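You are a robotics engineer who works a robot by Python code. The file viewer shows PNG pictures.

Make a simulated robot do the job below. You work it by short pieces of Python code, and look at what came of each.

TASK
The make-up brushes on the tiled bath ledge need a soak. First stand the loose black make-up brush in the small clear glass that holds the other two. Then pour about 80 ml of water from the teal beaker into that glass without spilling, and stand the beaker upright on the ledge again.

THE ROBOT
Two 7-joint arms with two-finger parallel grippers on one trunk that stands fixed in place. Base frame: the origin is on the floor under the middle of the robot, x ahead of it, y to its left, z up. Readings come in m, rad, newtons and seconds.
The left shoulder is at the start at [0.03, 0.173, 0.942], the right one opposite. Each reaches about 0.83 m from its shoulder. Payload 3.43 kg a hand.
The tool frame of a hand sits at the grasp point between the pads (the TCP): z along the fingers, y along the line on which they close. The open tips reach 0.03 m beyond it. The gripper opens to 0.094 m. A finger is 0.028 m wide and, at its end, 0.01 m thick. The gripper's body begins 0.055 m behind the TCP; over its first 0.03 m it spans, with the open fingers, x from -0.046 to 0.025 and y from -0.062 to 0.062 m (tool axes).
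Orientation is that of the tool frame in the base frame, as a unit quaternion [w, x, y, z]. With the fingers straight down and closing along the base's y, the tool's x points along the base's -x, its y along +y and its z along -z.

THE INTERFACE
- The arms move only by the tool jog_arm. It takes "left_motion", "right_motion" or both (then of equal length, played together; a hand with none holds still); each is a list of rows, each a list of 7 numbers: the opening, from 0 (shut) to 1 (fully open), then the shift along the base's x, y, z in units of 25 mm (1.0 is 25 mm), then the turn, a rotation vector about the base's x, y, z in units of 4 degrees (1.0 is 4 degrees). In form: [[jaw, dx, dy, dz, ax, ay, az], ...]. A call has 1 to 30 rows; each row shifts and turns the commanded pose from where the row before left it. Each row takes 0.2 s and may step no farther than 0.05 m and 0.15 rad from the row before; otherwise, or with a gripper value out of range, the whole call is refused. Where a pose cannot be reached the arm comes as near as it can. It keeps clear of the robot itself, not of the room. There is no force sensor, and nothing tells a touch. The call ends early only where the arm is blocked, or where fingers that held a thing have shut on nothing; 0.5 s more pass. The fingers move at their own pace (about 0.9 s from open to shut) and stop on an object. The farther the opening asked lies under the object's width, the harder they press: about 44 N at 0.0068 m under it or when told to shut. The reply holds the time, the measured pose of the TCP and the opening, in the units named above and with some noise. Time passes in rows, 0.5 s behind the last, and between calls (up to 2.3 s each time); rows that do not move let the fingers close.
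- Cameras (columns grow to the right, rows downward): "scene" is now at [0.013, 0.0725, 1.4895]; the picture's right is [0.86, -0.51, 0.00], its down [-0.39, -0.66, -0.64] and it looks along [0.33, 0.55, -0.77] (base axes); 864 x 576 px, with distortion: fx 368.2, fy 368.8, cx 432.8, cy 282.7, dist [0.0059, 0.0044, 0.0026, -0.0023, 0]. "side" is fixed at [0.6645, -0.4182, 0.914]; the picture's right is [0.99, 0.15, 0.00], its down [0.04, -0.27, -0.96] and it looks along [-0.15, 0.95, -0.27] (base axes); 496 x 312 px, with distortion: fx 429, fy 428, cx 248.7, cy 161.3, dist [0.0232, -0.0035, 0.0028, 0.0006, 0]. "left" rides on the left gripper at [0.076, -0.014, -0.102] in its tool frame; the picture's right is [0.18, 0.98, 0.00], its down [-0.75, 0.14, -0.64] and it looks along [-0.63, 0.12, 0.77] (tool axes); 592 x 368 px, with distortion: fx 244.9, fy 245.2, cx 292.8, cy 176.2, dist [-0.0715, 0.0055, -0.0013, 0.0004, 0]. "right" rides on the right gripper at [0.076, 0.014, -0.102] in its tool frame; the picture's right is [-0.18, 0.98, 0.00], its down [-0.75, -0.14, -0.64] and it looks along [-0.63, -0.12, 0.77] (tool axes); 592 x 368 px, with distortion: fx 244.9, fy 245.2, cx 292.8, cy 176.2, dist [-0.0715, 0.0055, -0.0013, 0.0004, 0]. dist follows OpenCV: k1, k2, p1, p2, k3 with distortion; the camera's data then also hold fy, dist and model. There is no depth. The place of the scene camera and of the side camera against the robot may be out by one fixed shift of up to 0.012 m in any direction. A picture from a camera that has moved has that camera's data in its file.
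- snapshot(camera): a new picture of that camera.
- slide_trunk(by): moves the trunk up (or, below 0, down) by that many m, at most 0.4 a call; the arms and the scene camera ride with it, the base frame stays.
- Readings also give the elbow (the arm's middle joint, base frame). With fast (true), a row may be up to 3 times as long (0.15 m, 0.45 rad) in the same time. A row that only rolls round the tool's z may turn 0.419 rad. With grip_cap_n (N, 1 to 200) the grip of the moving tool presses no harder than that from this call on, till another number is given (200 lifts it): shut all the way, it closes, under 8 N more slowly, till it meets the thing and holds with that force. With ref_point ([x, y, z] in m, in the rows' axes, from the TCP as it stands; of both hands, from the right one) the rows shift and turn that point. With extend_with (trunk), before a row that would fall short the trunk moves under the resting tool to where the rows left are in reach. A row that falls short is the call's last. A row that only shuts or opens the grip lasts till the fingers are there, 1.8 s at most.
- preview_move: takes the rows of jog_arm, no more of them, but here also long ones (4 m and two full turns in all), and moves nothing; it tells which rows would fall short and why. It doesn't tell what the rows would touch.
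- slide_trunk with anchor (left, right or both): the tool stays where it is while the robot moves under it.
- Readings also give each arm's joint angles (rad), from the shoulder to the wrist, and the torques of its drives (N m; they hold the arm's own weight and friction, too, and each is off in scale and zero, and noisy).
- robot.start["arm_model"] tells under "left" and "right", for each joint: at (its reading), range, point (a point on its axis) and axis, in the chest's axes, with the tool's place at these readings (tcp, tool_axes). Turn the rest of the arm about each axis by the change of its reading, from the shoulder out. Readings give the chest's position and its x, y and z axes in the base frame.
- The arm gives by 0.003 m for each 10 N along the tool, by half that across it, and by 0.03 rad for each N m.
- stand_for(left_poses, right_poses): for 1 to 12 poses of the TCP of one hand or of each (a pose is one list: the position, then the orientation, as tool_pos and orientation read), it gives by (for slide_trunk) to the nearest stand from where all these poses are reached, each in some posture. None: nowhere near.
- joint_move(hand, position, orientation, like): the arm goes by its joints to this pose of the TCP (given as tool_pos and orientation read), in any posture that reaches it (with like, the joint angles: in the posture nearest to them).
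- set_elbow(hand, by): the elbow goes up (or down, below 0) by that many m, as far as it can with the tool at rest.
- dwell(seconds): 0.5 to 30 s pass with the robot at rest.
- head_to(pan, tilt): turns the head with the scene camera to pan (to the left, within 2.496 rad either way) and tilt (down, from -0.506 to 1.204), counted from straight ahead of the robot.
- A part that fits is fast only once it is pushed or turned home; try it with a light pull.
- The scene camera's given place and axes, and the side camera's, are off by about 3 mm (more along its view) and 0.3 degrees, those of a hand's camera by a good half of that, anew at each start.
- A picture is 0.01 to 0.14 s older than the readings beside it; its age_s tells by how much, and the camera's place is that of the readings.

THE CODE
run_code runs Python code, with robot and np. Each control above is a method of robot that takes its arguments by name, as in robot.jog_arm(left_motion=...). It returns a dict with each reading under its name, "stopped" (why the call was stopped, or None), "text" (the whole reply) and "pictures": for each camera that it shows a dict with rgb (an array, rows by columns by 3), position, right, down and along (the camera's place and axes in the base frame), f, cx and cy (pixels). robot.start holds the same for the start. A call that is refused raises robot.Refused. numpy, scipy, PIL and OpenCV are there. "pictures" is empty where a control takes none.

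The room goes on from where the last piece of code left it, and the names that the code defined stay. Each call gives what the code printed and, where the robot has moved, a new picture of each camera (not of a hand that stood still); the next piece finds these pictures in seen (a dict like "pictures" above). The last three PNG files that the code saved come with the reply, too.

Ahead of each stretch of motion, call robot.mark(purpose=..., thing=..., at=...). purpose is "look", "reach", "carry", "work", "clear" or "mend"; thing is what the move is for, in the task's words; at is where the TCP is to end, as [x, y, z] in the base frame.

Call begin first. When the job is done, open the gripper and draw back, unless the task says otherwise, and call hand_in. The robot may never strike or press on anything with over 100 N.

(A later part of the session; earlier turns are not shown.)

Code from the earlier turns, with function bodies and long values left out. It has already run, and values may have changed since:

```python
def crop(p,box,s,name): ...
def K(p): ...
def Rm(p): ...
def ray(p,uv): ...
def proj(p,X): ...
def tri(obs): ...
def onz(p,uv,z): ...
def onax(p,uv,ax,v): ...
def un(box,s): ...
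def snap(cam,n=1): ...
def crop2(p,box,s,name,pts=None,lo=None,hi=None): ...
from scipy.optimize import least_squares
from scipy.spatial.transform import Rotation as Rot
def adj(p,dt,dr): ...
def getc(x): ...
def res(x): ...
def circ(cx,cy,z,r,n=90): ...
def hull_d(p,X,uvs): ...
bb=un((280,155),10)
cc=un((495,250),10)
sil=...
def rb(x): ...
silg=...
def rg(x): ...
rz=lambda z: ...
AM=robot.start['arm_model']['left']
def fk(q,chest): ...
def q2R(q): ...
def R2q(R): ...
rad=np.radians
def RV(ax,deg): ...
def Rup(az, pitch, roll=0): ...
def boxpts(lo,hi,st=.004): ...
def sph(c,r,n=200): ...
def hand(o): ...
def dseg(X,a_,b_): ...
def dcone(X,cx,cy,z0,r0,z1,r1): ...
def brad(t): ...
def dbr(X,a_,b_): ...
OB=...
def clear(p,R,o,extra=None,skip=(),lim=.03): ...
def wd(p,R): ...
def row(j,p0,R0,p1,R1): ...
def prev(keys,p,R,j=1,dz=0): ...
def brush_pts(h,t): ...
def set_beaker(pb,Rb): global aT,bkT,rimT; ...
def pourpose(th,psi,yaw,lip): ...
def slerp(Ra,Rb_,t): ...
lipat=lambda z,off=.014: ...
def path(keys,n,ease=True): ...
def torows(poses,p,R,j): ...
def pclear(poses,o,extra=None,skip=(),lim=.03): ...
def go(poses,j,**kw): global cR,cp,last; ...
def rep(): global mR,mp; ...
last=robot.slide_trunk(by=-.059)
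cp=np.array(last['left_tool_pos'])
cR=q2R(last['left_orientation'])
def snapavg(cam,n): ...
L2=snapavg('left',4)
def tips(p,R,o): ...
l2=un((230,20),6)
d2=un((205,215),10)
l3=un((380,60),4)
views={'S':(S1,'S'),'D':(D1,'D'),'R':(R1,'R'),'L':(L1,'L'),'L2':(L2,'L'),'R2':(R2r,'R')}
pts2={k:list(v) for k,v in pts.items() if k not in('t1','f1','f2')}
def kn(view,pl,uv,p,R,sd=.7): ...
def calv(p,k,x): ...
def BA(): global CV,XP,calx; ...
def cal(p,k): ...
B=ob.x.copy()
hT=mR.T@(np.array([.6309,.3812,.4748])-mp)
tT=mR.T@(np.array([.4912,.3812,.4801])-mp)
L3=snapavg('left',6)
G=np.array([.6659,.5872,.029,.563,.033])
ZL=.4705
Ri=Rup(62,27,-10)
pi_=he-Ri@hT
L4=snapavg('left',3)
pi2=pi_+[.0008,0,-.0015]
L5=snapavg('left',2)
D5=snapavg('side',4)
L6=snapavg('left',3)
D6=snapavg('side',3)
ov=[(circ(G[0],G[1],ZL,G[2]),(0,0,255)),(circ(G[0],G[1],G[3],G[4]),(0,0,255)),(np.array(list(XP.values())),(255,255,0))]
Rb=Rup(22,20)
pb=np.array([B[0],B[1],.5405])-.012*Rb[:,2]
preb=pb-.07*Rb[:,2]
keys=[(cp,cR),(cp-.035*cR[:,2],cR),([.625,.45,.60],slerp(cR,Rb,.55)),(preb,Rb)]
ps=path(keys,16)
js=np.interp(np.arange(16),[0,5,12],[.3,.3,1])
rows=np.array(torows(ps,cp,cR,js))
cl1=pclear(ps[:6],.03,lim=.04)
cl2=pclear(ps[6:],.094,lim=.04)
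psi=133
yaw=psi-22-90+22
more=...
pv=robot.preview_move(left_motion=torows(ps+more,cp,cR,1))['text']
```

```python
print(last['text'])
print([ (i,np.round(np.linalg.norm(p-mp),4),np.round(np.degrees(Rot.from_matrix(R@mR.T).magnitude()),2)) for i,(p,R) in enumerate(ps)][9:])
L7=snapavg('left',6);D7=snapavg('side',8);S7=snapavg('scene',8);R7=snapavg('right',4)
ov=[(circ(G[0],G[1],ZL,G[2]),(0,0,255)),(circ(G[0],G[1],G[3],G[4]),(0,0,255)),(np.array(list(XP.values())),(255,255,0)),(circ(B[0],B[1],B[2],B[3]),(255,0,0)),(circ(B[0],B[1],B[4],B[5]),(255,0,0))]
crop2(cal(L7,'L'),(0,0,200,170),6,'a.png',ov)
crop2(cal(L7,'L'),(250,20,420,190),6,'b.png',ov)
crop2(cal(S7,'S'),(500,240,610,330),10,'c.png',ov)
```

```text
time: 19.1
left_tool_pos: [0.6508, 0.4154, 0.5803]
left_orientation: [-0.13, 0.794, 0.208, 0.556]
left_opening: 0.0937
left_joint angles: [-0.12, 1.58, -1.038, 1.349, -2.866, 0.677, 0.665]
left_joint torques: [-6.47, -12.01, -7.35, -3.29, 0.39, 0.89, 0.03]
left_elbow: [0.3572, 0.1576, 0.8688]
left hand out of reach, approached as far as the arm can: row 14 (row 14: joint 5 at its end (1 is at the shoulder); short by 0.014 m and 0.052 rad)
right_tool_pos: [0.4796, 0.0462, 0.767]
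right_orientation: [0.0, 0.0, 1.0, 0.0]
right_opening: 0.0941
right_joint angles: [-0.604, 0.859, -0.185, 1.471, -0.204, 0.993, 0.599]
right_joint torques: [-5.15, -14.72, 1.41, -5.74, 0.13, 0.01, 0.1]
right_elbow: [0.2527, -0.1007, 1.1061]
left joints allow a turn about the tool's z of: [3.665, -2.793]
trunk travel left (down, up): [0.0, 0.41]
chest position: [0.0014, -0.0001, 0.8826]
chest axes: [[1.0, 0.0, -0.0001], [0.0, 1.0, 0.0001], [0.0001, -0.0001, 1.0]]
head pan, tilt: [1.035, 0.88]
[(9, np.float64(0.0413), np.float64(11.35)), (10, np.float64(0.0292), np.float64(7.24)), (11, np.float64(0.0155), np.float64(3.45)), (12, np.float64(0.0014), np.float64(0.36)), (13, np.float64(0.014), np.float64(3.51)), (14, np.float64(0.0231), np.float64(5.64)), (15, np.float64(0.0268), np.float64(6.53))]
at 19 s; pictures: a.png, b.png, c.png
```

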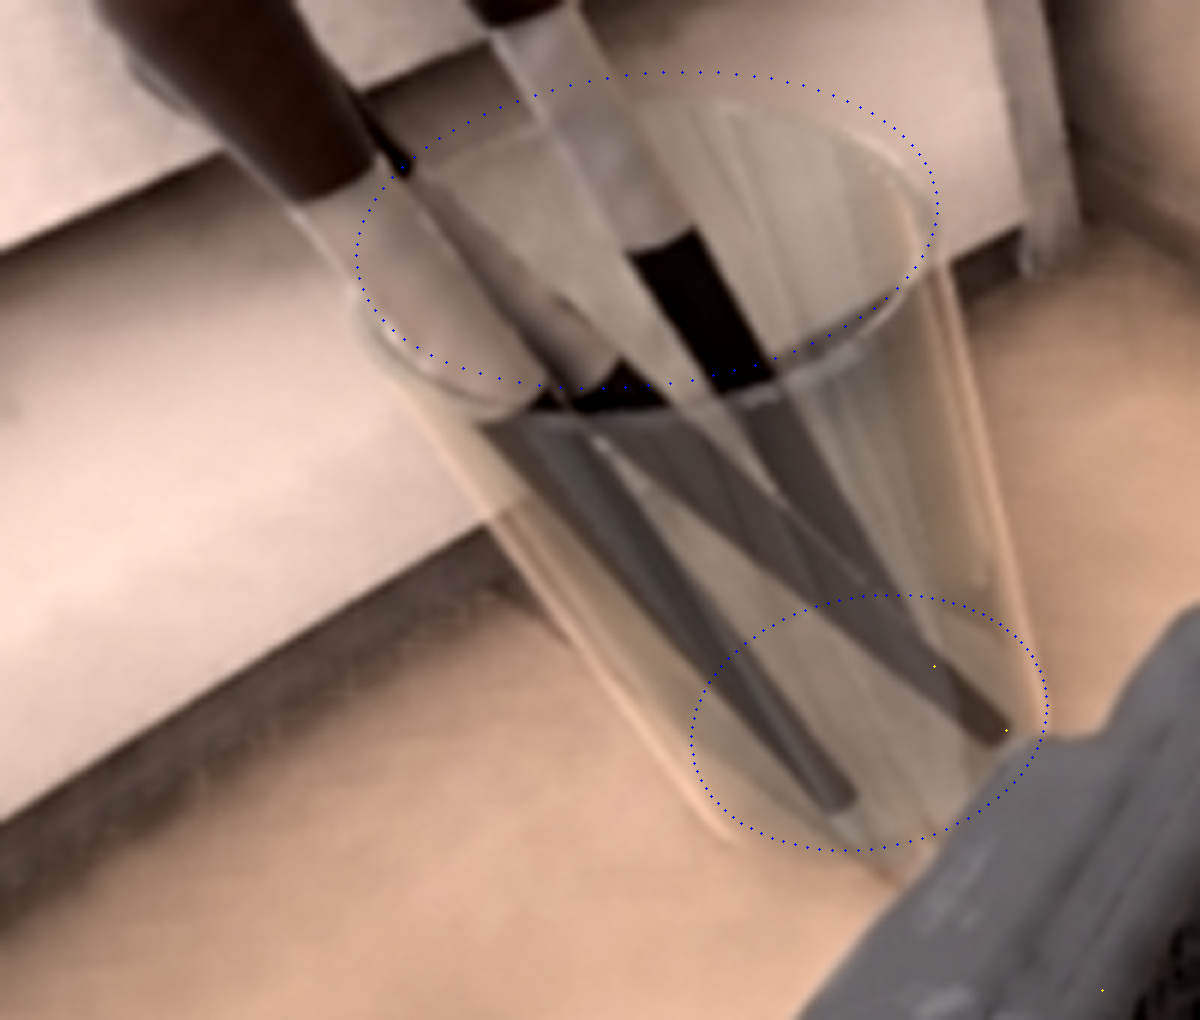

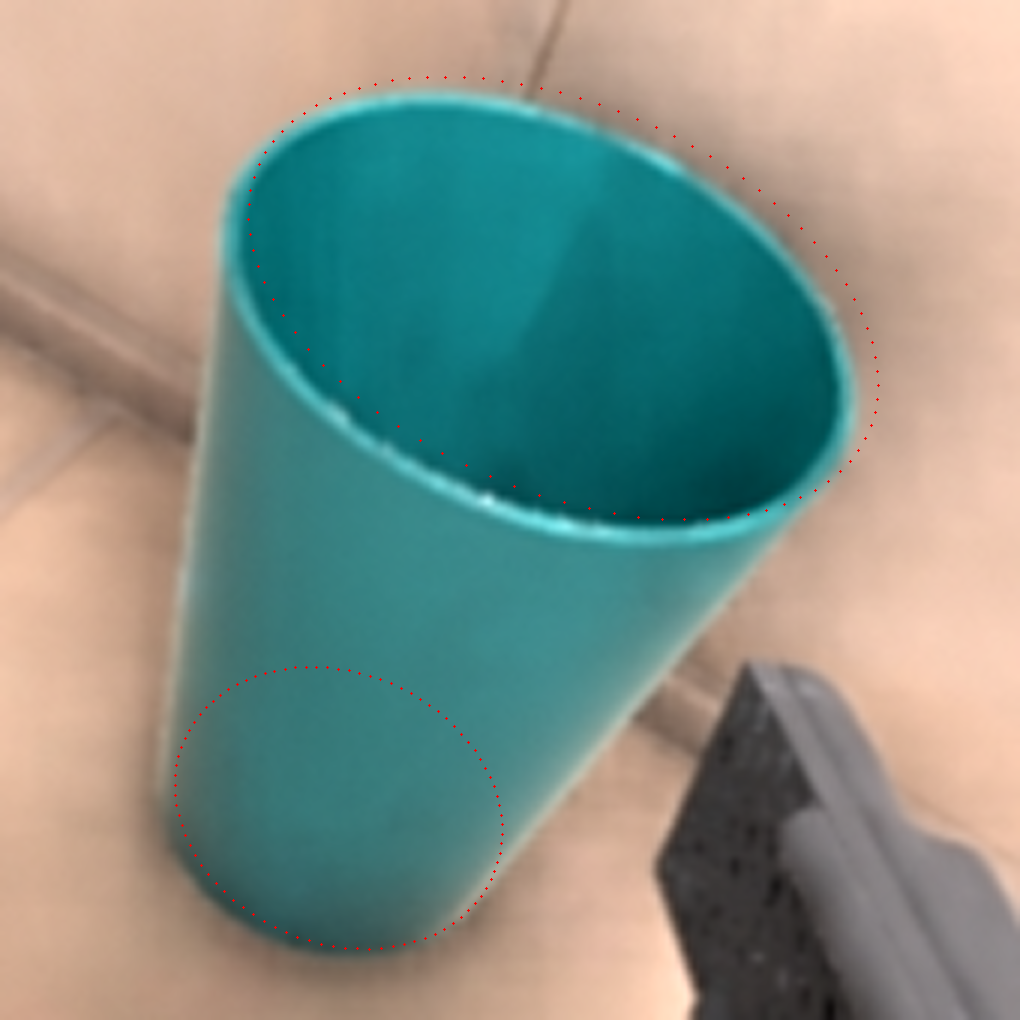

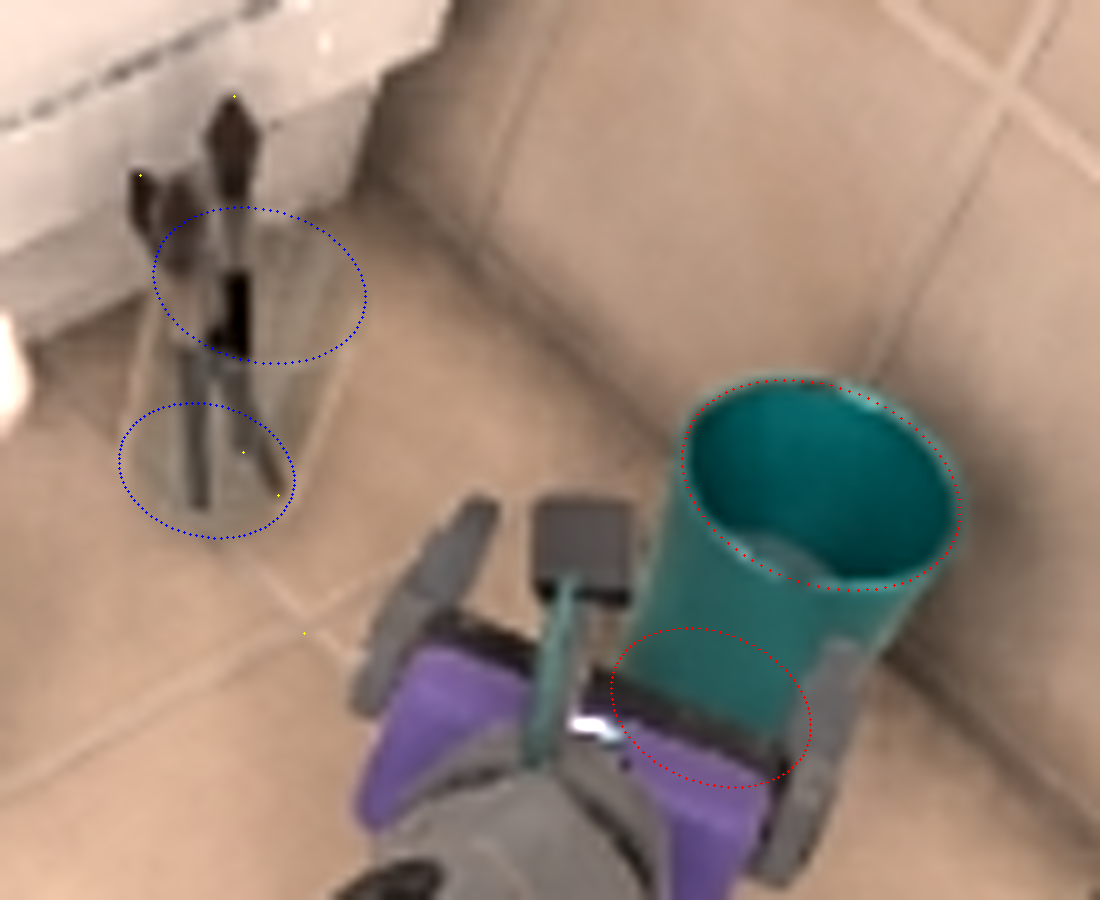

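```python
cp,cR=ps[12]
al=np.array([-.6314,.1182,.7665]);rt=np.array([.1838,.983,0]);rt/=np.linalg.norm(rt);al-=rt*(al@rt);al/=np.linalg.norm(al)
MC=np.array([rt,np.cross(al,rt),al]);PC=np.array([.0764,-.0143,-.102])
def toolfromcam(p):
    U,_,Vt=np.linalg.svd(Rm(p).T@MC);R=U@Vt;return p['position']-R@PC,R
tp,tR=toolfromcam(L7);print(tp,mp,cp,np.degrees(Rot.from_matrix(tR@mR.T).as_rotvec()),np.degrees(Rot.from_matrix(tR@cR.T).as_rotvec()))
f_=fk(last['left_joint angles'],np.array([0,0,.8829]));print(f_[0],np.degrees(Rot.from_matrix(f_[1]@cR.T).as_rotvec()))
known=[];t2,r2=toolfromcam(L2);h=.0389/2+.001
kn('L2',[.014,-h,.03],l2(195,543),t2,r2,1.5);kn('L2',[.014,h,.03],l2(609,614),t2,r2,1.5);kn('L2',[-.014,h,.03],l2(540,838),t2,r2,1.5)
kn('D',[0,-h-.009,.03],d2(341,277),t2,r2,.4);kn('D',[-.014,h,.03],d2(446,156),t2,r2,.6)
t3,r3=toolfromcam(L3);kn('D',[0,-.015,.03],d2(420,458),t3,r3,.5)
views.update({'L3':(L3,'L'),'L4':(L4,'L'),'L5':(L5,'L'),'L6':(L6,'L'),'L7':(L7,'L'),'S7':(S7,'S')})
l33=un((400,200),6);l4=un((0,40),3);l5=un((200,20),4);l7=un((0,0),6);l7b=un((250,20),6);s7=un((500,240),10)
pts2['b1']=[('S',cc(160,205)),('D',bb(193,160)),('L2',l3(476,961)),('L3',l33(768,917)),('L5',l5(287,217))]
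pts2['b2']=[('S',cc(246,128)),('D',bb(345,120)),('L5',l5(530,145)),('L6',l5(525,142)),('S7',s7(234,99))]
pts2['ptop'].append(('L4',l4(20,683)))
pts2['bend'].append(('L7',l7(999,733)))
BA()
```

```text
[0.6502 0.4149 0.5787] [0.6508 0.4154 0.5803] [0.6504 0.4147 0.5814] [-0.1427  0.0212  0.1435] [ 0.0587 -0.1119  0.417 ]
[0.6503 0.4147 0.5795] [0.1019 0.0172 0.3636]
[ 0.005  -0.0012 -0.0046] 
 [[ 0.001   0.     -0.0008  0.0019  0.0009 -0.0023]
 [-0.0005 -0.0002  0.0004  0.0013  0.0005 -0.    ]
 [ 0.     -0.0003 -0.0006  0.0003  0.0024 -0.0008]
 [-0.0002 -0.0006 -0.0004 -0.0011 -0.0004 -0.0008]]
hend [0.6305 0.3824 0.4747] [('S', [-0.6, -0.0]), ('D', [0.1, 0.0]), ('R', [0.1, 0.1]), ('L', [0.1, -0.1]), ('L2', [-0.2, -0.0])]
tip [0.4908 0.3816 0.4794] [('S', [-0.1, 0.0]), ('D', [0.1, -0.4]), ('R', [-0.4, -0.2]), ('L', [0.2, 0.0]), ('L2', [-0.0, 0.0])]
ptop [0.5098 0.5456 0.6766] [('S', [0.3, 0.4]), ('D', [0.0, -0.0]), ('L', [0.1, 0.0]), ('L4', [-0.0, -0.0])]
bend [0.6752 0.5643 0.4758] [('S', [-0.2, -0.1]), ('D', [0.0, 0.5]), ('R', [0.2, -0.1]), ('L', [0.1, 0.9]), ('L2', [-0.4, 0.1]), ('L7', [-0.1, 0.1])]
x1 [0.6502 0.5197 0.4683] [('S', [-0.2, -0.6]), ('D', [-0.0, 0.5]), ('R', [0.5, 0.3]), ('L', [-0.6, -0.5]), ('L2', [-0.1, -0.0])]
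x2 [0.498  0.5193 0.4709] [('S', [-0.1, 0.1]), ('D', [0.5, 0.3]), ('L', [-0.9, 1.0]), ('L2', [0.3, -0.2])]
b1 [0.6357 0.6198 0.5986] [('S', [-0.1, -0.0]), ('D', [-0.1, -0.0]), ('L2', [0.0, 0.7]), ('L3', [0.0, -0.4]), ('L5', [0.0, 0.1])]
b2 [0.6733 0.6234 0.6099] [('S', [0.3, 0.2]), ('D', [0.1, -0.0]), ('L5', [0.0, -0.0]), ('L6', [-0.1, -0.0]), ('S7', [-0.1, -0.0])]
t3 [0.3769 0.6167 0.6482] [('S', [0.6, -0.2]), ('D', [-0.0, -0.0]), ('L', [0.1, -0.2])]
b2e [0.6776 0.5848 0.4746] [('S', [0.1, -0.0]), ('D', [0.1, -0.7]), ('L2', [-0.0, -0.2])]
[('L2', [1.2, -0.4]), ('L2', [0.7, -0.4]), ('L2', [0.4, -0.3]), ('D', [-0.3, 0.2]), ('D', [-0.5, 0.2]), ('D', [0.0, -0.1])]
at 19 s; pictures: none, as the robot has not moved
```

```python
C=CV
def circ_d(p,X,uvs):
    return hull_d(p,X,uvs)
sil['L7']=[l7b(*q) for q in[(222,230),(205,380),(183,560),(160,790),(178,860),(240,922),(340,955),(430,938),(500,880),(600,757),(700,637),(820,492),(856,400),(810,275),(690,163),(560,108),(430,90),(300,118)]]
rimB=[l7b(*q) for q in[(232,230),(262,328),(340,414),(490,497),(650,536),(770,517),(835,455),(847,390),(800,275),(660,158),(525,105),(420,98),(300,126)]]
def rb2(x):
    X=np.r_[circ(x[0],x[1],x[2],x[3],180),circ(x[0],x[1],x[4],x[5],180)]
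    return np.concatenate([hull_d(C[k],X,v) for k,v in sil.items()]+[hull_d(C['L7'],circ(x[0],x[1],x[4],x[5]-x[6],180),rimB)])
ob=least_squares(rb2,np.r_[B,.001],diff_step=None,x_scale=.001,jac=lambda x:np.array([(rb2(x+e*1e-4)-rb2(x-e*1e-4))/2e-4 for e in np.eye(7)]).T);print(ob.x,np.round(ob.fun,1))
silg['L7']=[l7(*q) for q in[(352,310),(400,405),(490,528),(600,672),(715,828),(944,245),(975,380),(1010,540),(1045,690),(720,97),(870,135),(560,112)]]
silg['L3']=[l33(*q) for q in[(614,650),(545,440),(497,285),(440,120)]]
silg['L6']=[l5(*q) for q in[(500,381),(578,462)]];silg['L5']=[l5(*q) for q in[(520,392),(580,470),(600,540)]]
rimG=[l7(*q) for q in[(365,315),(420,375),(540,418),(640,418),(750,397),(850,352),(915,275),(925,215),(880,150),(720,106),(480,152)]]
def rg2(x):
    X=np.r_[circ(x[0],x[1],.470,x[2],180),circ(x[0],x[1],x[3],x[4],180)]
    return np.concatenate([hull_d(C[k],X,v) for k,v in silg.items()]+[hull_d(C['L7'],circ(x[0],x[1],x[3],x[4]-x[5],180),rimG)])
og=least_squares(rg2,np.r_[G,.001],x_scale=.001,jac=lambda x:np.array([(rg2(x+e*1e-4)-rg2(x-e*1e-4))/2e-4 for e in np.eye(6)]).T);print(og.x,np.round(og.fun,1))
B=ob.x[:6].copy();G=og.x[:5].copy();ZL=.470
CH=np.array([0,0,.8829]);SH=np.array(AM['point'][1])+CH
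def swivel(q):
    _,_,P_,_=fk(q,CH);w=P_[5]-SH;w/=np.linalg.norm(w);e=P_[3]-SH;e-=w*(e@w)
    up=np.array([0,0,1.])-w*w[2];up/=np.linalg.norm(up);rt=np.cross(w,up);return np.degrees(np.arctan2(e@rt,e@up))
def ik(p,R,sw,q0):
    def f(q):
        a_,b_,_,_=fk(q,CH);return np.r_[a_-p,.2*Rot.from_matrix(b_@R.T).as_rotvec(),.002*(swivel(q)-sw)]
    return least_squares(f,q0).x
qn=np.array(last['left_joint angles']);print('swivel',swivel(qn))
for az,gp in((22,20),(26,20),(28,18),(28,15),(24,15)):
    R=Rup(az,gp);p=np.array([B[0],B[1],.5405])-.012*R[:,2]
    print(az,gp,wd(p,R),clear(p,R,.094))
    for sw in (0,30,60,80):
        q=qn;o_=[]
        for bk in(.07,.04,0):
            q=ik(p-bk*R[:,2],R,sw,q);o_.append(np.round(q[4:6],2).tolist())
        print('   ',sw,o_)
```

```text
[0.7409 0.4309 0.4706 0.0318 0.5812 0.0401 0.0012] [ 0.4  0.5  0.4  0.3  0.2  0.2  0.4  0.3  0.3  0.2  0.  -0.  -0.3 -0.2  0.2  0.2  0.8  0.4 -0.   0.  -0.3 -0.3 -0.6 -0.7 -0.9 -1.  -0.7 -0.3 -0.  -0.3 -0.2
 -0.2  1.2  0.9  0.1 -0.8 -0.5 -0.6  0.9  1.1 -0.1 -0.1 -0.3  0.1 -0.4 -0.2  0.   0.1 -0.8 -0.4 -0.2  0.   0.6  0.2 -0.8 -0.4 -0.1  0.2 -0.2 -0.1  0.   0.5
 -0.5 -0.8  0.1  0.6  0.5  0.2 -0.2  0.4  0.1]
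[0.6647 0.5864 0.0296 0.5604 0.0344 0.0019] [-0.   0.1  1.1  0.4 -0.3 -0.5  0.6 -0.8  0.1 -0.  -0.1 -0.4  0.4 -0.1  0.5 -0.7 -0.8 -0.1  0.3  0.4  0.4  0.9 -0.8 -0.8 -0.3 -0.7  0.8  0.3  0.1 -0.5  0.2
  0.1  0.1 -0.1  1.7  0.8  0.6 -0.6 -1.  -1.3 -0.   0.3 -0.3  0.2 -0.5 -0.3 -0.4 -0.4  0.8  0.3 -0.4  0.4  0.5]
swivel 45.061562290583076
22 20 0.6127 {'fing-wall': 0.0177, 'fing-beaker': 0.0086, 'body-beaker': 0.0156}
    0 [[-3.07, 0.77], [-3.06, 0.65], [-3.02, 0.41]]
    30 [[-2.99, 0.73], [-2.97, 0.61], [-2.89, 0.38]]
    60 [[-2.94, 0.67], [-2.91, 0.56], [-2.79, 0.34]]
    80 [[-2.93, 0.63], [-2.91, 0.52], [-2.76, 0.3]]
26 20 0.614 {'fing-wall': 0.0146, 'fing-beaker': 0.0086, 'body-beaker': 0.0156}
    0 [[-2.92, 0.77], [-2.9, 0.65], [-2.8, 0.41]]
    30 [[-2.84, 0.68], [-2.81, 0.57], [-2.64, 0.35]]
    60 [[-2.83, 0.59], [-2.78, 0.48], [-2.53, 0.27]]
    80 [[-2.87, 0.53], [-2.83, 0.42], [-2.54, 0.21]]
28 18 0.6161 {'fing-wall': 0.0134, 'fing-beaker': 0.0086, 'body-beaker': 0.0165}
    0 [[-2.85, 0.81], [-2.83, 0.7], [-2.71, 0.45]]
    30 [[-2.74, 0.71], [-2.69, 0.6], [-2.47, 0.38]]
    60 [[-2.69, 0.58], [-2.63, 0.48], [-2.26, 0.28]]
    80 [[-2.73, 0.49], [-2.65, 0.39], [-2.15, 0.2]]
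28 15 0.6182 {'fing-wall': 0.0138, 'fing-beaker': 0.0087, 'body-beaker': 0.0182}
    0 [[-2.86, 0.88], [-2.84, 0.76], [-2.74, 0.49]]
    30 [[-2.7, 0.77], [-2.66, 0.66], [-2.44, 0.43]]
    60 [[-2.59, 0.62], [-2.52, 0.53], [-2.15, 0.33]]
    80 [[-2.58, 0.52], [-2.48, 0.42], [-1.93, 0.26]]
24 15 0.6163 {'fing-wall': 0.0168, 'fing-beaker': 0.0087, 'body-beaker': 0.0182}
    0 [[-3.0, 0.88], [-2.99, 0.76], [-2.94, 0.5]]
    30 [[-2.84, 0.82], [-2.82, 0.7], [-2.69, 0.45]]
    60 [[-2.72, 0.71], [-2.68, 0.6], [-2.45, 0.38]]
    80 [[-2.68, 0.62], [-2.62, 0.51], [-2.3, 0.31]]
at 19 s; pictures: none, as the robot has not moved
```

```python
gaz=27
Rb=Rup(gaz,18);pb=np.array([B[0],B[1],.5405])-.012*Rb[:,2];set_beaker(pb,Rb);print(pb,wd(pb,Rb))
ps=path([(cp,cR),(pb-.062*Rb[:,2],Rb),(pb-.03*Rb[:,2],Rb),(pb,Rb)],11)
ps=[(p,slerp(cR,Rb,min(1,(i+1)/3))) for i,(p,R) in enumerate(ps)]
q=qn;j5=[]
for p,R in ps: q=ik(p,R,45,q);j5.append(round(q[4],2))
cl=pclear(ps,.094);print(j5,cl)
pv=robot.preview_move(left_motion=torows(ps,cp,cR,1))['text'];print(pv)
if pv.startswith('every') and min(v[0] for v in cl.values())>.006 and min(j5)>-2.86:
    robot.mark(purpose='reach',thing='teal beaker',at=pb.tolist())
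    go(ps,1);print([l for l in last['text'].split('\n') if 'reach' in l or 'block' in l])
    L8=snapavg('left',6)
    ov=[(circ(B[0],B[1],B[2],B[3]),(255,0,0)),(circ(B[0],B[1],B[4],B[5]),(255,0,0))]+[(circ(B[0],B[1],z,rz(z)-.002),(255,255,0)) for z in(.51,.52)]
    crop2(cal(L8,'L'),(190,40,420,240),5,'b.png',ov)
```

```text
[0.7307 0.4258 0.5442] 0.6155
[np.float64(-2.86), np.float64(-2.82), np.float64(-2.77), np.float64(-2.74), np.float64(-2.72), np.float64(-2.7), np.float64(-2.67), np.float64(-2.63), np.float64(-2.56), np.float64(-2.49), np.float64(-2.44)] {'fing-beaker': (0.0086, 10), 'fing-wall': (0.0141, 10), 'body-beaker': (0.0165, 10)}
every row is in reach
at 19 s; pictures: scene, side
```

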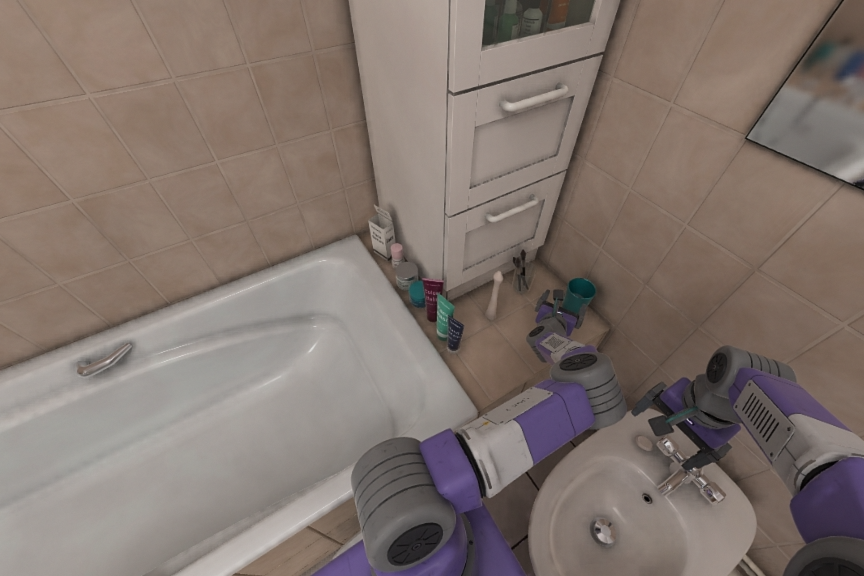

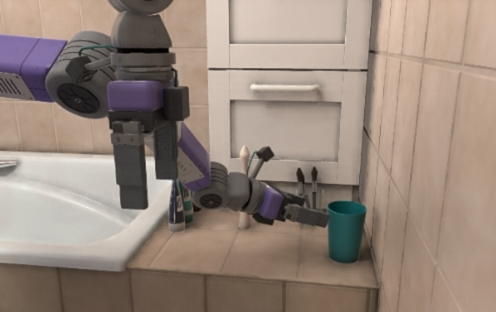

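```python
pt_=pb+.04*Rb[:,2]
txt=robot.preview_move(left_motion=torows(ps+[(pt_,Rb)],cp,cR,1))['text'];print(wd(pt_,Rb)-.6235,txt[:160])
import re
short=float(re.search(r'short by ([\d.]+) m',txt).group(1))
ps=[(p,slerp(cR,Rb,min(1,(i+1)/2))) for i,(p,R) in enumerate(ps)]
if abs(short-(wd(pt_,Rb)-.6235))<.003:
    robot.mark(purpose='reach',thing='teal beaker',at=pb.tolist())
    go(ps,1);print([l for l in last['text'].split('\n') if 'reach' in l or 'block' in l])
    L8=snapavg('left',6)
    ov=[(circ(B[0],B[1],B[2],B[3]),(255,0,0)),(circ(B[0],B[1],B[4],B[5]),(255,0,0))]+[(circ(B[0],B[1],z,rz(z)-.002),(255,255,0)) for z in(.51,.52)]
    crop2(cal(L8,'L'),(190,40,420,240),5,'b.png',ov)
```

```text
0.031099999999999905 left hand would fall short: row 12 (row 12: the arm is stretched; short by 0.034 m and 0.0 rad; no clear posture reaches the last pose from here; with extend_wi
t 21.7 stopped None pos [0.7323 0.4263 0.5433] err [ 0.0016  0.0005 -0.0009] rot err deg [0.1781 0.1441 0.4795] open 0.0937 
 q [0.199, 1.824, -1.189, 0.503, -2.321, 0.304, 0.178] tq [-6.34, -13.08, -4.24, -4.79, 0.04, 1.14, 0.06] elbow [0.3269, 0.2295, 0.7643] chest [0.0013, -0.0, 0.8826]
[]
at 22 s; pictures: scene, left, side, b.png
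```

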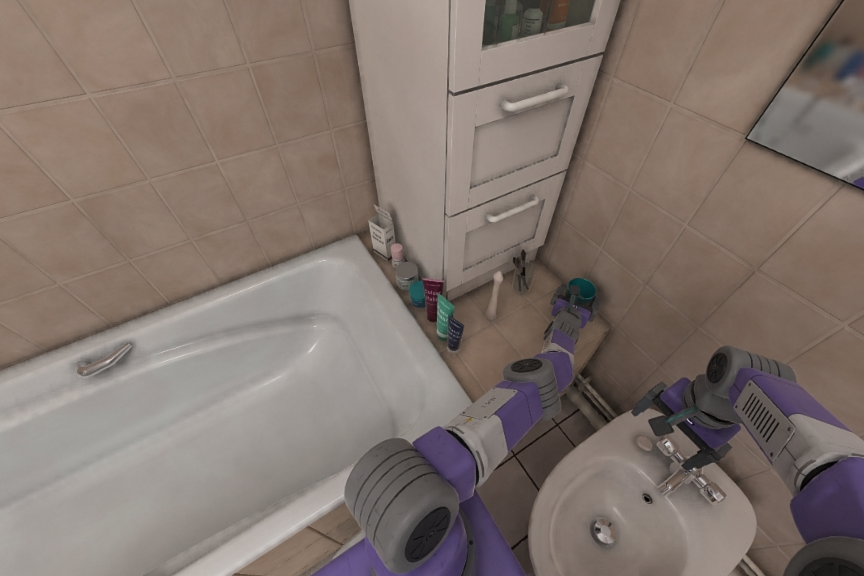

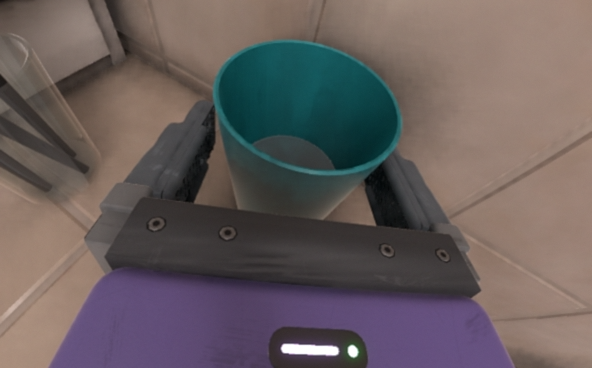

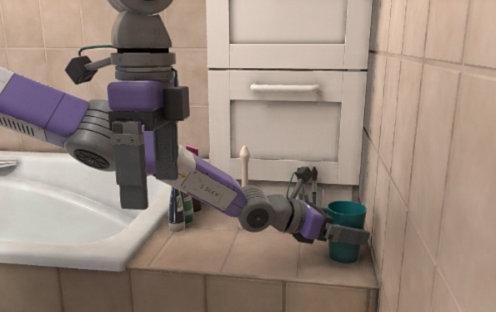

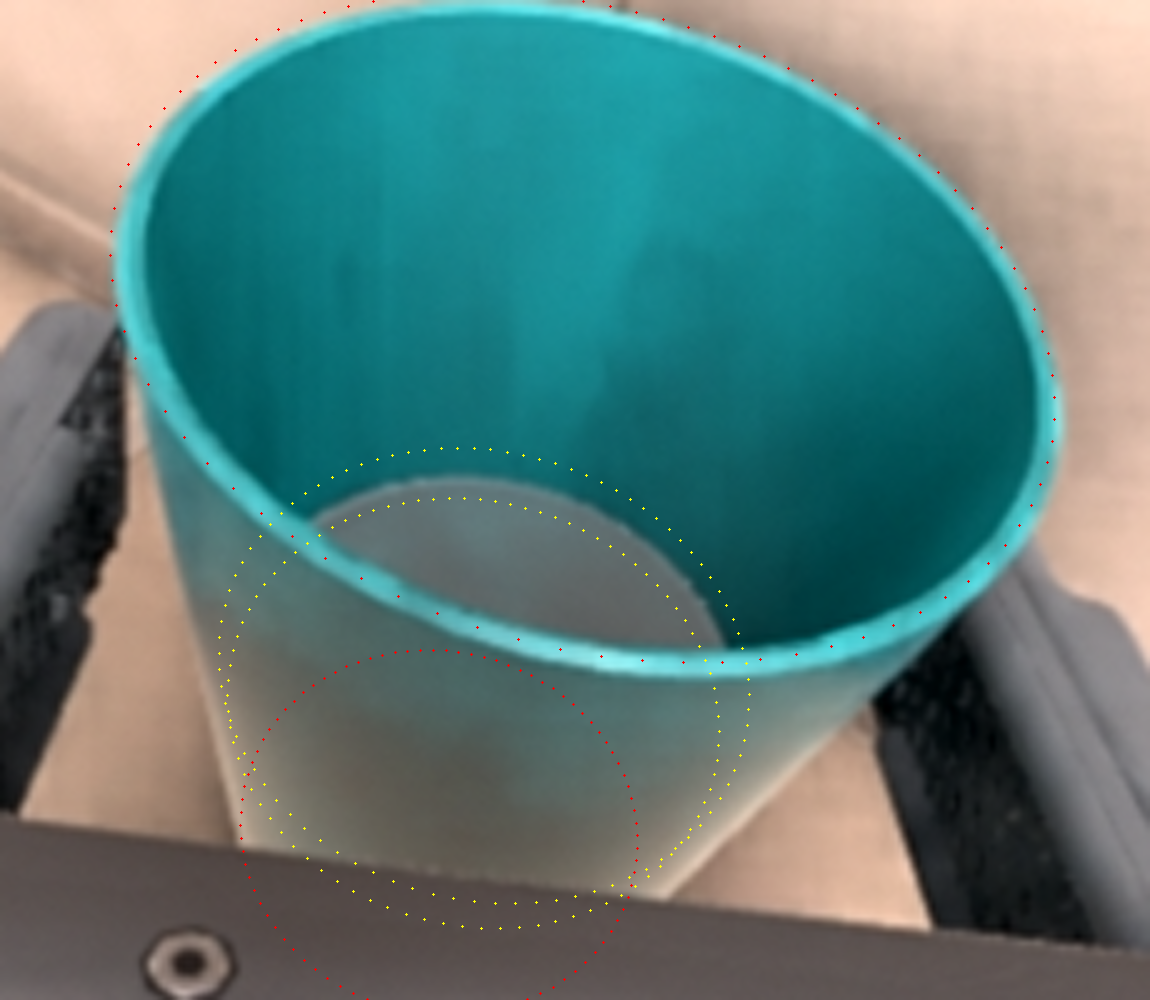

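```python
cp=cp+np.array([.0012,.0003,-.0009])
robot.mark(purpose='reach',thing='teal beaker',at=cp.tolist())
go([(cp,cR)],0,grip_cap_n=28)
L9=snapavg('left',6);D9=snapavg('side',4)
def numjac(f,h=1e-4): return lambda x:np.array([(f(x+e*h)-f(x-e*h))/(2*h) for e in np.eye(len(x))]).T
l8=un((190,40),5)
outer=[l8(*q) for q in[(113,260),(135,175),(200,88),(330,24),(500,3),(680,28),(850,110),(990,232),(1062,400),(1040,520),(960,610),(850,660),(700,678),(500,643),(330,570),(180,450)]]
inner=[l8(*q) for q in[(146,250),(170,152),(240,78),(350,30),(500,14),(680,40),(850,122),(980,240),(1036,400),(1010,515),(930,592),(830,637),(700,650),(500,618),(330,535),(200,415)]]
side_=[l8(*q) for q in[(160,500),(200,680),(240,845),(870,700),(770,795),(665,895)]]
wat=[l8(*q) for q in[(313,522),(380,488),(460,476),(540,486),(620,522),(690,580),(726,645)]]
P8=cal(L8,'L')
def f8(x):
    r=lambda z:x[4]+(x[3]-x[4])*(z-ZL)/(x[2]-ZL)
    return np.r_[hull_d(P8,circ(x[0],x[1],x[2],x[3],240),outer),hull_d(P8,circ(x[0],x[1],x[2],x[3]-x[5],240),inner),hull_d(P8,np.r_[circ(x[0],x[1],x[2],x[3],240),circ(x[0],x[1],ZL,x[4],240)],side_),hull_d(P8,circ(x[0],x[1],x[6],r(x[6])-x[5],240),wat),(x[2]-.581)/.001]
o8=least_squares(f8,[B[0],B[1],.581,.04,.0315,.002,.516],jac=numjac(f8),x_scale=.001);print(o8.x,np.round(o8.fun,1))
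x=o8.x
ov=[(circ(x[0],x[1],x[2],x[3]),(255,0,0))]
crop2(cal(L9,'L'),(190,30,420,230),5,'b.png',ov)
crop2(cal(D9,'D'),(280,155,380,270),8,'a.png',ov)
```

```text
t 22.8 stopped None pos [0.7308 0.4264 0.544 ] err [-0.0011  0.0003  0.0007] rot err deg [ 0.3272 -0.0801  0.535 ] open 0.078 
 q [0.197, 1.824, -1.189, 0.508, -2.325, 0.311, 0.183] tq [-5.44, -11.81, -3.88, -4.11, 0.12, 0.85, 0.16] elbow [0.3269, 0.2295, 0.7643] chest [0.0011, -0.0001, 0.8827]
[0.7403 0.4299 0.581  0.0402 0.0321 0.0022 0.5157] [-0.3  0.5  0.2  0.8  0.6 -0.4  0.4  0.1 -0.  -0.2 -0.3 -0.2  0.1  1.   0.4 -1.4  0.4 -0.6 -0.6 -0.   0.3 -0.4  0.  -0.5  0.5 -0.2  0.  -0.5  0.1  0.2  0.6
  0.1 -0.4 -0.6 -0.  -0.   0.2  0.5  0.5  0.2  0.  -0.2  0.  -0.5 -0.  -0. ]
at 23 s; pictures: scene, left, side, b.png, a.png
```

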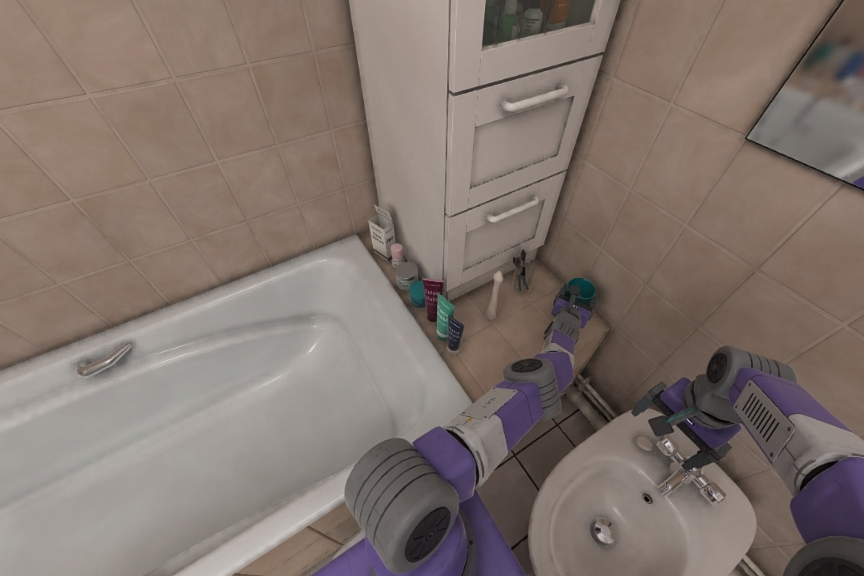

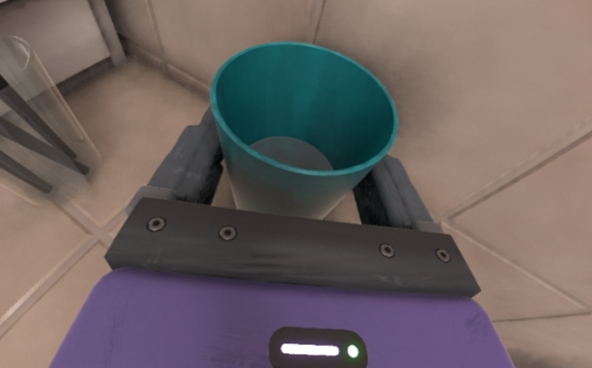

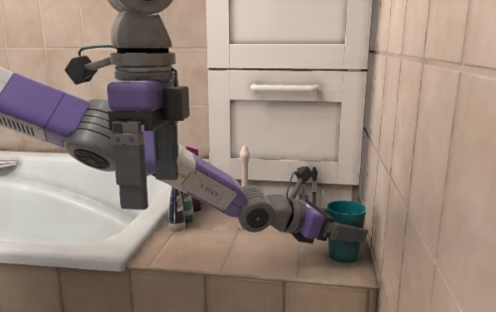

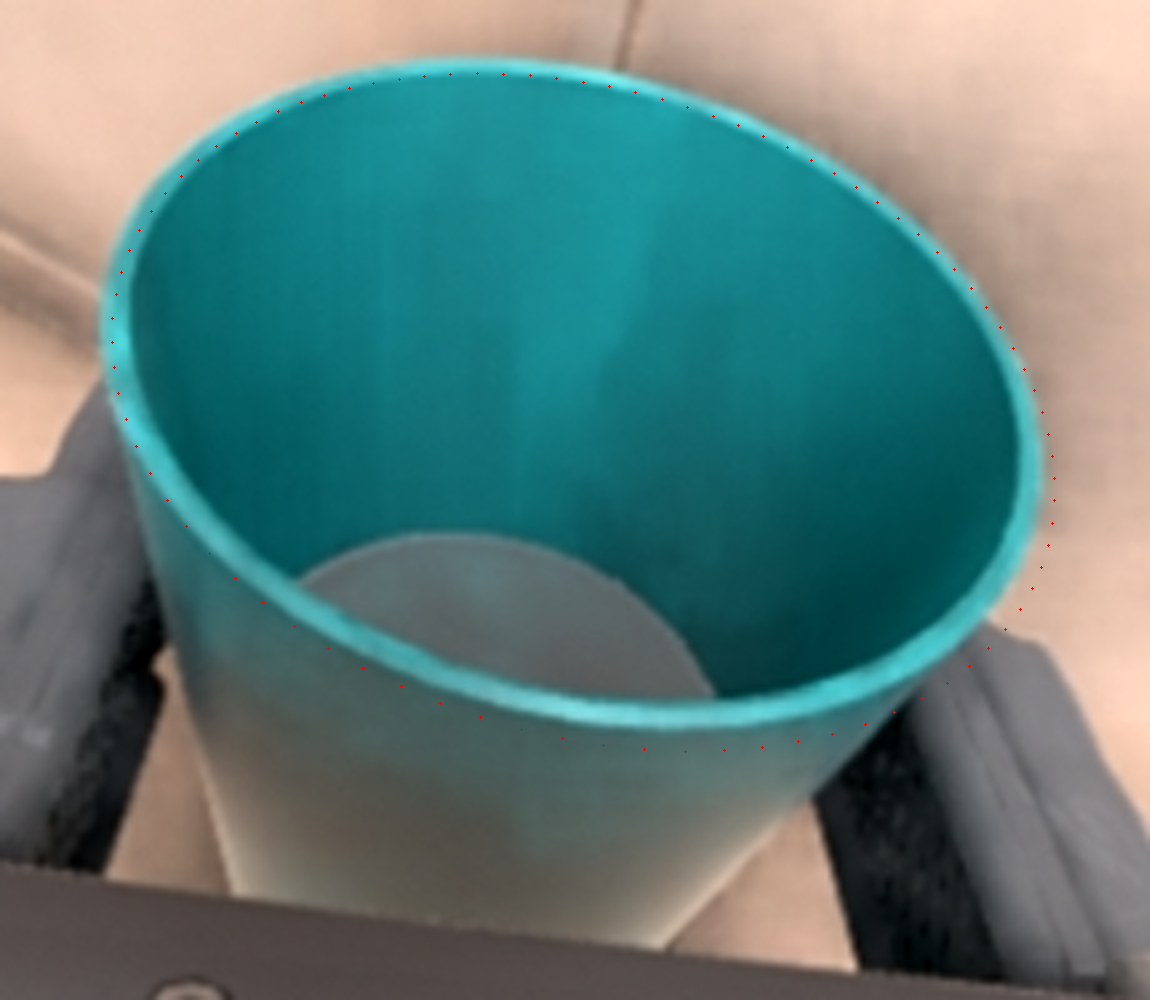

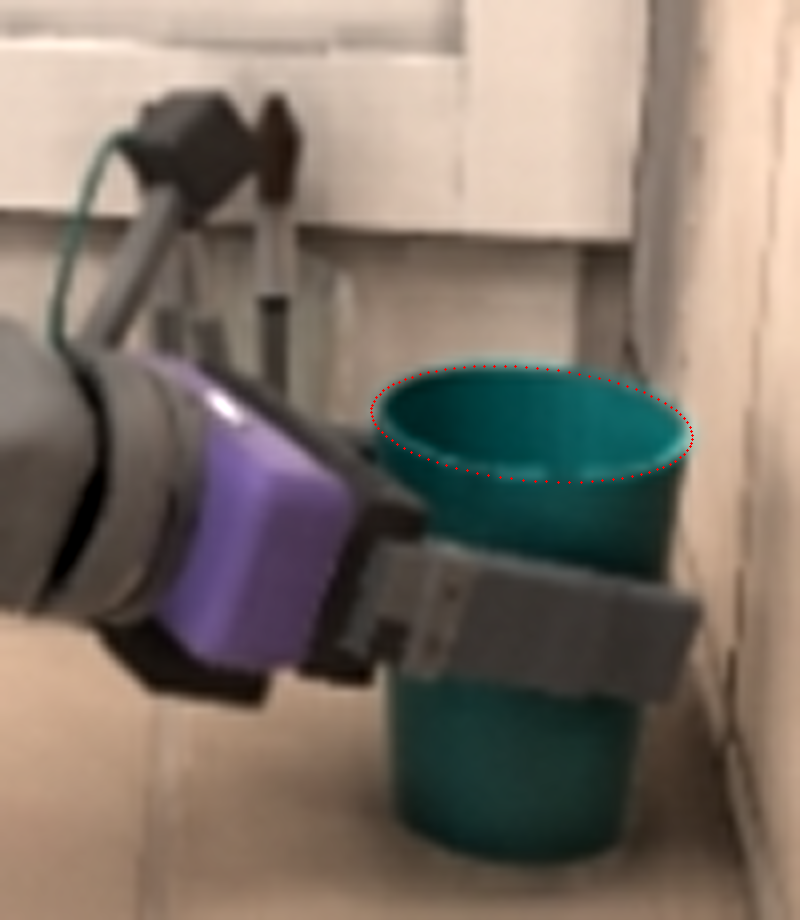

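```python
b3t,e1=tri([(C['L6'],l5(372,245)),(C['S7'],s7(182,178))]);b3e,e2=tri([(C['L7'],l7(838,803)),(C['S7'],s7(200,507)),(cal(D6,'D'),un((235,120),8)(542,831))])
print(b3t,e1,b3e,e2,np.linalg.norm(b3t-b3e))
OB['b3']=lambda X:dbr(X,b3e,b3t)
B=np.array([.7405,.4308,.470,.0321,.581,.0402])
pg=np.array([.7313,.4263,.5437]);Rg=RV([.25,.03,.5],.56)@cR   # mean measured grasp pose
dRm=Rg@cR.T; cpg=cp.copy();cRg=cR.copy()
cp=pg.copy();cR=Rg.copy();Rb=Rg;set_beaker(pg,Rg)
def vol_lip(th,tb=.004,head=0,r1=.038,r0o=.0299,H=.111):
    z=np.linspace(tb,H,600);r=r0o+(r1-r0o)*z/H
    # water where z*cos - x*sin <= H*cos - r1*sin + head
    c_,s_=np.cos(rad(th)),np.sin(rad(th));x0=np.clip((z*c_-(H*c_-r1*s_+head))/s_/r,-1,1)
    return np.trapezoid(r*r*(np.arccos(x0)-x0*np.sqrt(1-x0*x0)),z)*1e6
def vol_up(h,tb=.004,r1=.038,r0o=.0299,H=.111):
    z=np.linspace(tb,h,200);r=r0o+(r1-r0o)*z/H;return np.trapezoid(np.pi*r*r,z)*1e6
from scipy.optimize import brentq
for tb in(.0022,.004,.007):
    V0=vol_up(.0457,tb);print(tb,V0,[round(brentq(lambda t:vol_lip(t,tb)-(V0-v),30,94),1) for v in(0,40,60,70,80,90)])
for psi in(131,134):
  for spin in(20,24):
    yaw=psi-27.5-90+spin;u=np.array([np.cos(rad(psi)),np.sin(rad(psi)),0])
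    for th,lz in((55,.594),(62,.590),(70,.585),(81,.578)):
        p,R=pourpose(th,psi,yaw,lipat(lz,.012));z=R[:,2]
        cl=clear(p,R,.078,bkT,skip=('beaker',),lim=.03)
        print(psi,spin,th,'az %.0f pi %.0f'%(np.degrees(np.arctan2(z[1],z[0])),-np.degrees(np.arcsin(z[2]))),wd(p,R),{k:round(v*1000) for k,v in cl.items()})
```

```text
[0.6477 0.6133 0.5982] [array([-0.7,  1.1]), array([ 0.1, -0.2])] [0.6493 0.5729 0.476 ] [array([ 0.2, -0.8]), array([0., 0.]), array([-0.2,  0.1])] 0.12871542273560113
0.0022 136.98956177010336 [61.5, 66.7, 69.5, 71.0, 72.5, 74.2]
0.004 131.85725861254105 [61.5, 66.9, 69.8, 71.4, 73.0, 74.8]
0.007 123.20365371933339 [61.7, 67.4, 70.5, 72.2, 74.0, 75.9]
131 20 55 az 37 pi 26 0.6062 {'fing-glass': 2, 'held-wall': 26, 'held-glass': 18, 'held-b2': 26}
131 20 62 az 33 pi 26 0.6028 {'fing-glass': 2, 'held-wall': 25, 'held-glass': 18, 'held-b2': 26}
131 20 70 az 30 pi 24 0.5998 {'fing-glass': 4, 'cam-pink': 28, 'held-wall': 25, 'held-glass': 18, 'held-b2': 24}
131 20 81 az 25 pi 22 0.5975 {'fing-glass': 6, 'wrist-pink': 22, 'cam-pink': 22, 'held-wall': 27, 'held-glass': 16, 'held-b2': 23}
131 24 55 az 39 pi 30 0.61 {'fing-glass': 2, 'held-wall': 26, 'held-glass': 18, 'held-b2': 26}
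131 24 62 az 35 pi 29 0.6059 {'fing-glass': 2, 'held-wall': 25, 'held-glass': 18, 'held-b2': 26}
131 24 70 az 31 pi 28 0.6021 {'fing-glass': 4, 'held-wall': 25, 'held-glass': 18, 'held-b2': 24}
131 24 81 az 25 pi 26 0.5989 {'fing-glass': 7, 'wrist-pink': 25, 'cam-pink': 24, 'held-wall': 27, 'held-glass': 16, 'held-b2': 23}
134 20 55 az 40 pi 26 0.6118 {'fing-glass': 2, 'held-wall': 21, 'held-glass': 18, 'held-b2': 25}
134 20 62 az 36 pi 26 0.6075 {'fing-glass': 2, 'held-wall': 20, 'held-glass': 18, 'held-b2': 24}
134 20 70 az 33 pi 24 0.6036 {'fing-glass': 4, 'cam-pink': 29, 'held-wall': 21, 'held-glass': 18, 'held-b2': 23}
134 20 81 az 28 pi 22 0.5999 {'fing-glass': 6, 'wrist-pink': 30, 'cam-pink': 21, 'held-wall': 23, 'held-glass': 16, 'held-b2': 22}
134 24 55 az 42 pi 30 0.616 {'fing-glass': 2, 'held-wall': 21, 'held-glass': 18, 'held-b2': 25}
134 24 62 az 38 pi 29 0.6109 {'fing-glass': 2, 'held-wall': 20, 'held-glass': 18, 'held-b2': 24}
134 24 70 az 34 pi 28 0.6061 {'fing-glass': 4, 'held-wall': 21, 'held-glass': 18, 'held-b2': 23}
134 24 81 az 28 pi 26 0.6013 {'fing-glass': 7, 'cam-pink': 23, 'held-wall': 23, 'held-glass': 16, 'held-b2': 22}
at 23 s; pictures: none, as the robot has not moved
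```

```python
o_,d_=ray(C['L6'],l5(372,245));tt=brentq(lambda t:np.linalg.norm(o_+d_*t-b3e)-.14,.08,.17);b3t=o_+d_*tt;print(b3t)
psi=132;spin=21;yaw=psi-27.5-90+spin;u=np.array([np.cos(rad(psi)),np.sin(rad(psi)),0])
lipz=lambda th:np.interp(th,[55,62,70,76],[.601,.5955,.590,.5865])
PP=lambda th:pourpose(th,psi,yaw,lipat(lipz(th),.013))
p55,R55=PP(55);print(p55)
keys=[(cp,cR),(cp+[-.002,0,.025],cR),([.722,.455,.603],slerp(cR,R55,.2)),([.711,.502,.621],slerp(cR,R55,.62)),(p55,R55)]
ps_in=path(keys,22)
rows=np.array(torows(ps_in,cp,cR,0));print(np.linalg.norm(rows[:,1:4],axis=1).max(),np.linalg.norm(rows[:,4:],axis=1).max())
q=np.array(last['left_joint angles']);sw=swivel(q);print(sw)
for p,R in ps_in+[PP(62),PP(70),PP(76)]:
    q=ik(p,R,sw,q);print(p,'tilt %.1f'%np.degrees(np.arccos((R@aT)[2])),wd(p,R),np.round(q[3:],2),{k:round(v*1000) for k,v in clear(p,R,.078,bkT,skip=('beaker',),lim=.022).items()})
print(robot.preview_move(left_motion=torows(ps_in+[PP(62),PP(70),PP(76)],cp,cR,0))['text'])
```

```text
[0.6396 0.6022 0.6125]
[0.7034 0.529  0.6153]
0.4839359011269496 1.0222547590224387
51.793091043532534
[0.7311 0.4263 0.5476] tilt 0.0 0.6148 [ 0.55 -2.38  0.32  0.24] {'fing-wall': 17, 'held-ledge': 4, 'held-wall': 20}
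[0.7304 0.4263 0.5567] tilt 0.1 0.6103 [ 0.63 -2.48  0.34  0.33] {'fing-wall': 18, 'held-ledge': 13, 'held-wall': 20}
[0.7293 0.4263 0.5688] tilt 0.0 0.6042 [ 0.72 -2.56  0.36  0.43] {'fing-wall': 19, 'held-wall': 21}
[0.7278 0.4291 0.5791] tilt 1.3 0.5996 [ 0.78 -2.62  0.37  0.5 ] {'fing-wall': 20}
[0.7261 0.4359 0.5883] tilt 3.6 0.5966 [ 0.81 -2.66  0.37  0.59] {'fing-wall': 21}
[0.7243 0.4445 0.5959] tilt 6.7 0.595 [ 0.83 -2.69  0.36  0.67] {}
[0.7225 0.4528 0.6017] tilt 10.1 0.5943 [ 0.84 -2.71  0.34  0.75] {}
[0.7209 0.4596 0.6057] tilt 13.5 0.5939 [ 0.84 -2.72  0.33  0.82] {}
[0.7193 0.4664 0.6094] tilt 16.8 0.5939 [ 0.84 -2.73  0.31  0.89] {}
[0.7177 0.4732 0.6128] tilt 20.0 0.594 [ 0.84 -2.75  0.29  0.97] {}
[0.7162 0.48   0.6157] tilt 23.1 0.5944 [ 0.83 -2.77  0.28  1.04] {}
[0.7147 0.4866 0.6181] tilt 26.2 0.595 [ 0.83 -2.79  0.26  1.12] {}
[0.7132 0.4929 0.6199] tilt 29.3 0.5959 [ 0.82 -2.81  0.24  1.2 ] {}
[0.7118 0.4988 0.6208] tilt 32.5 0.597 [ 0.8  -2.83  0.22  1.28] {}
[0.7105 0.5041 0.621 ] tilt 35.8 0.5982 [ 0.79 -2.85  0.19  1.36] {}
[0.7091 0.5091 0.6209] tilt 39.1 0.5996 [ 0.77 -2.88  0.17  1.46] {}
[0.7078 0.5139 0.6205] tilt 42.5 0.601 [ 0.76 -2.93  0.15  1.57] {}
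[0.7066 0.5184 0.6198] tilt 45.9 0.6025 [ 0.74 -2.99  0.12  1.7 ] {'fing-glass': 19}
[0.7054 0.5226 0.6186] tilt 49.3 0.6041 [ 0.72 -3.1   0.1   1.86] {'fing-glass': 15}
[0.7043 0.5261 0.6171] tilt 52.3 0.6057 [ 0.7  -3.24  0.08  2.06] {'fing-glass': 12}
[0.7037 0.5282 0.6159] tilt 54.2 0.6067 [ 0.68 -3.37  0.07  2.23] {'fing-glass': 9}
[0.7034 0.529  0.6153] tilt 55.0 0.6071 [ 0.67 -3.44  0.06  2.31] {'fing-glass': 8}
[0.702  0.5306 0.6165] tilt 62.0 0.6036 [ 0.72 -3.44  0.16  2.42] {'fing-glass': 8}
[0.6997 0.5332 0.6182] tilt 70.0 0.6002 [ 0.77 -3.43  0.27  2.52] {'fing-glass': 8}
[0.6975 0.5355 0.6198] tilt 76.0 0.5982 [ 0.79 -3.41  0.35  2.58] {'fing-glass': 9}
every row is in reach
at 23 s; pictures: scene, side
```

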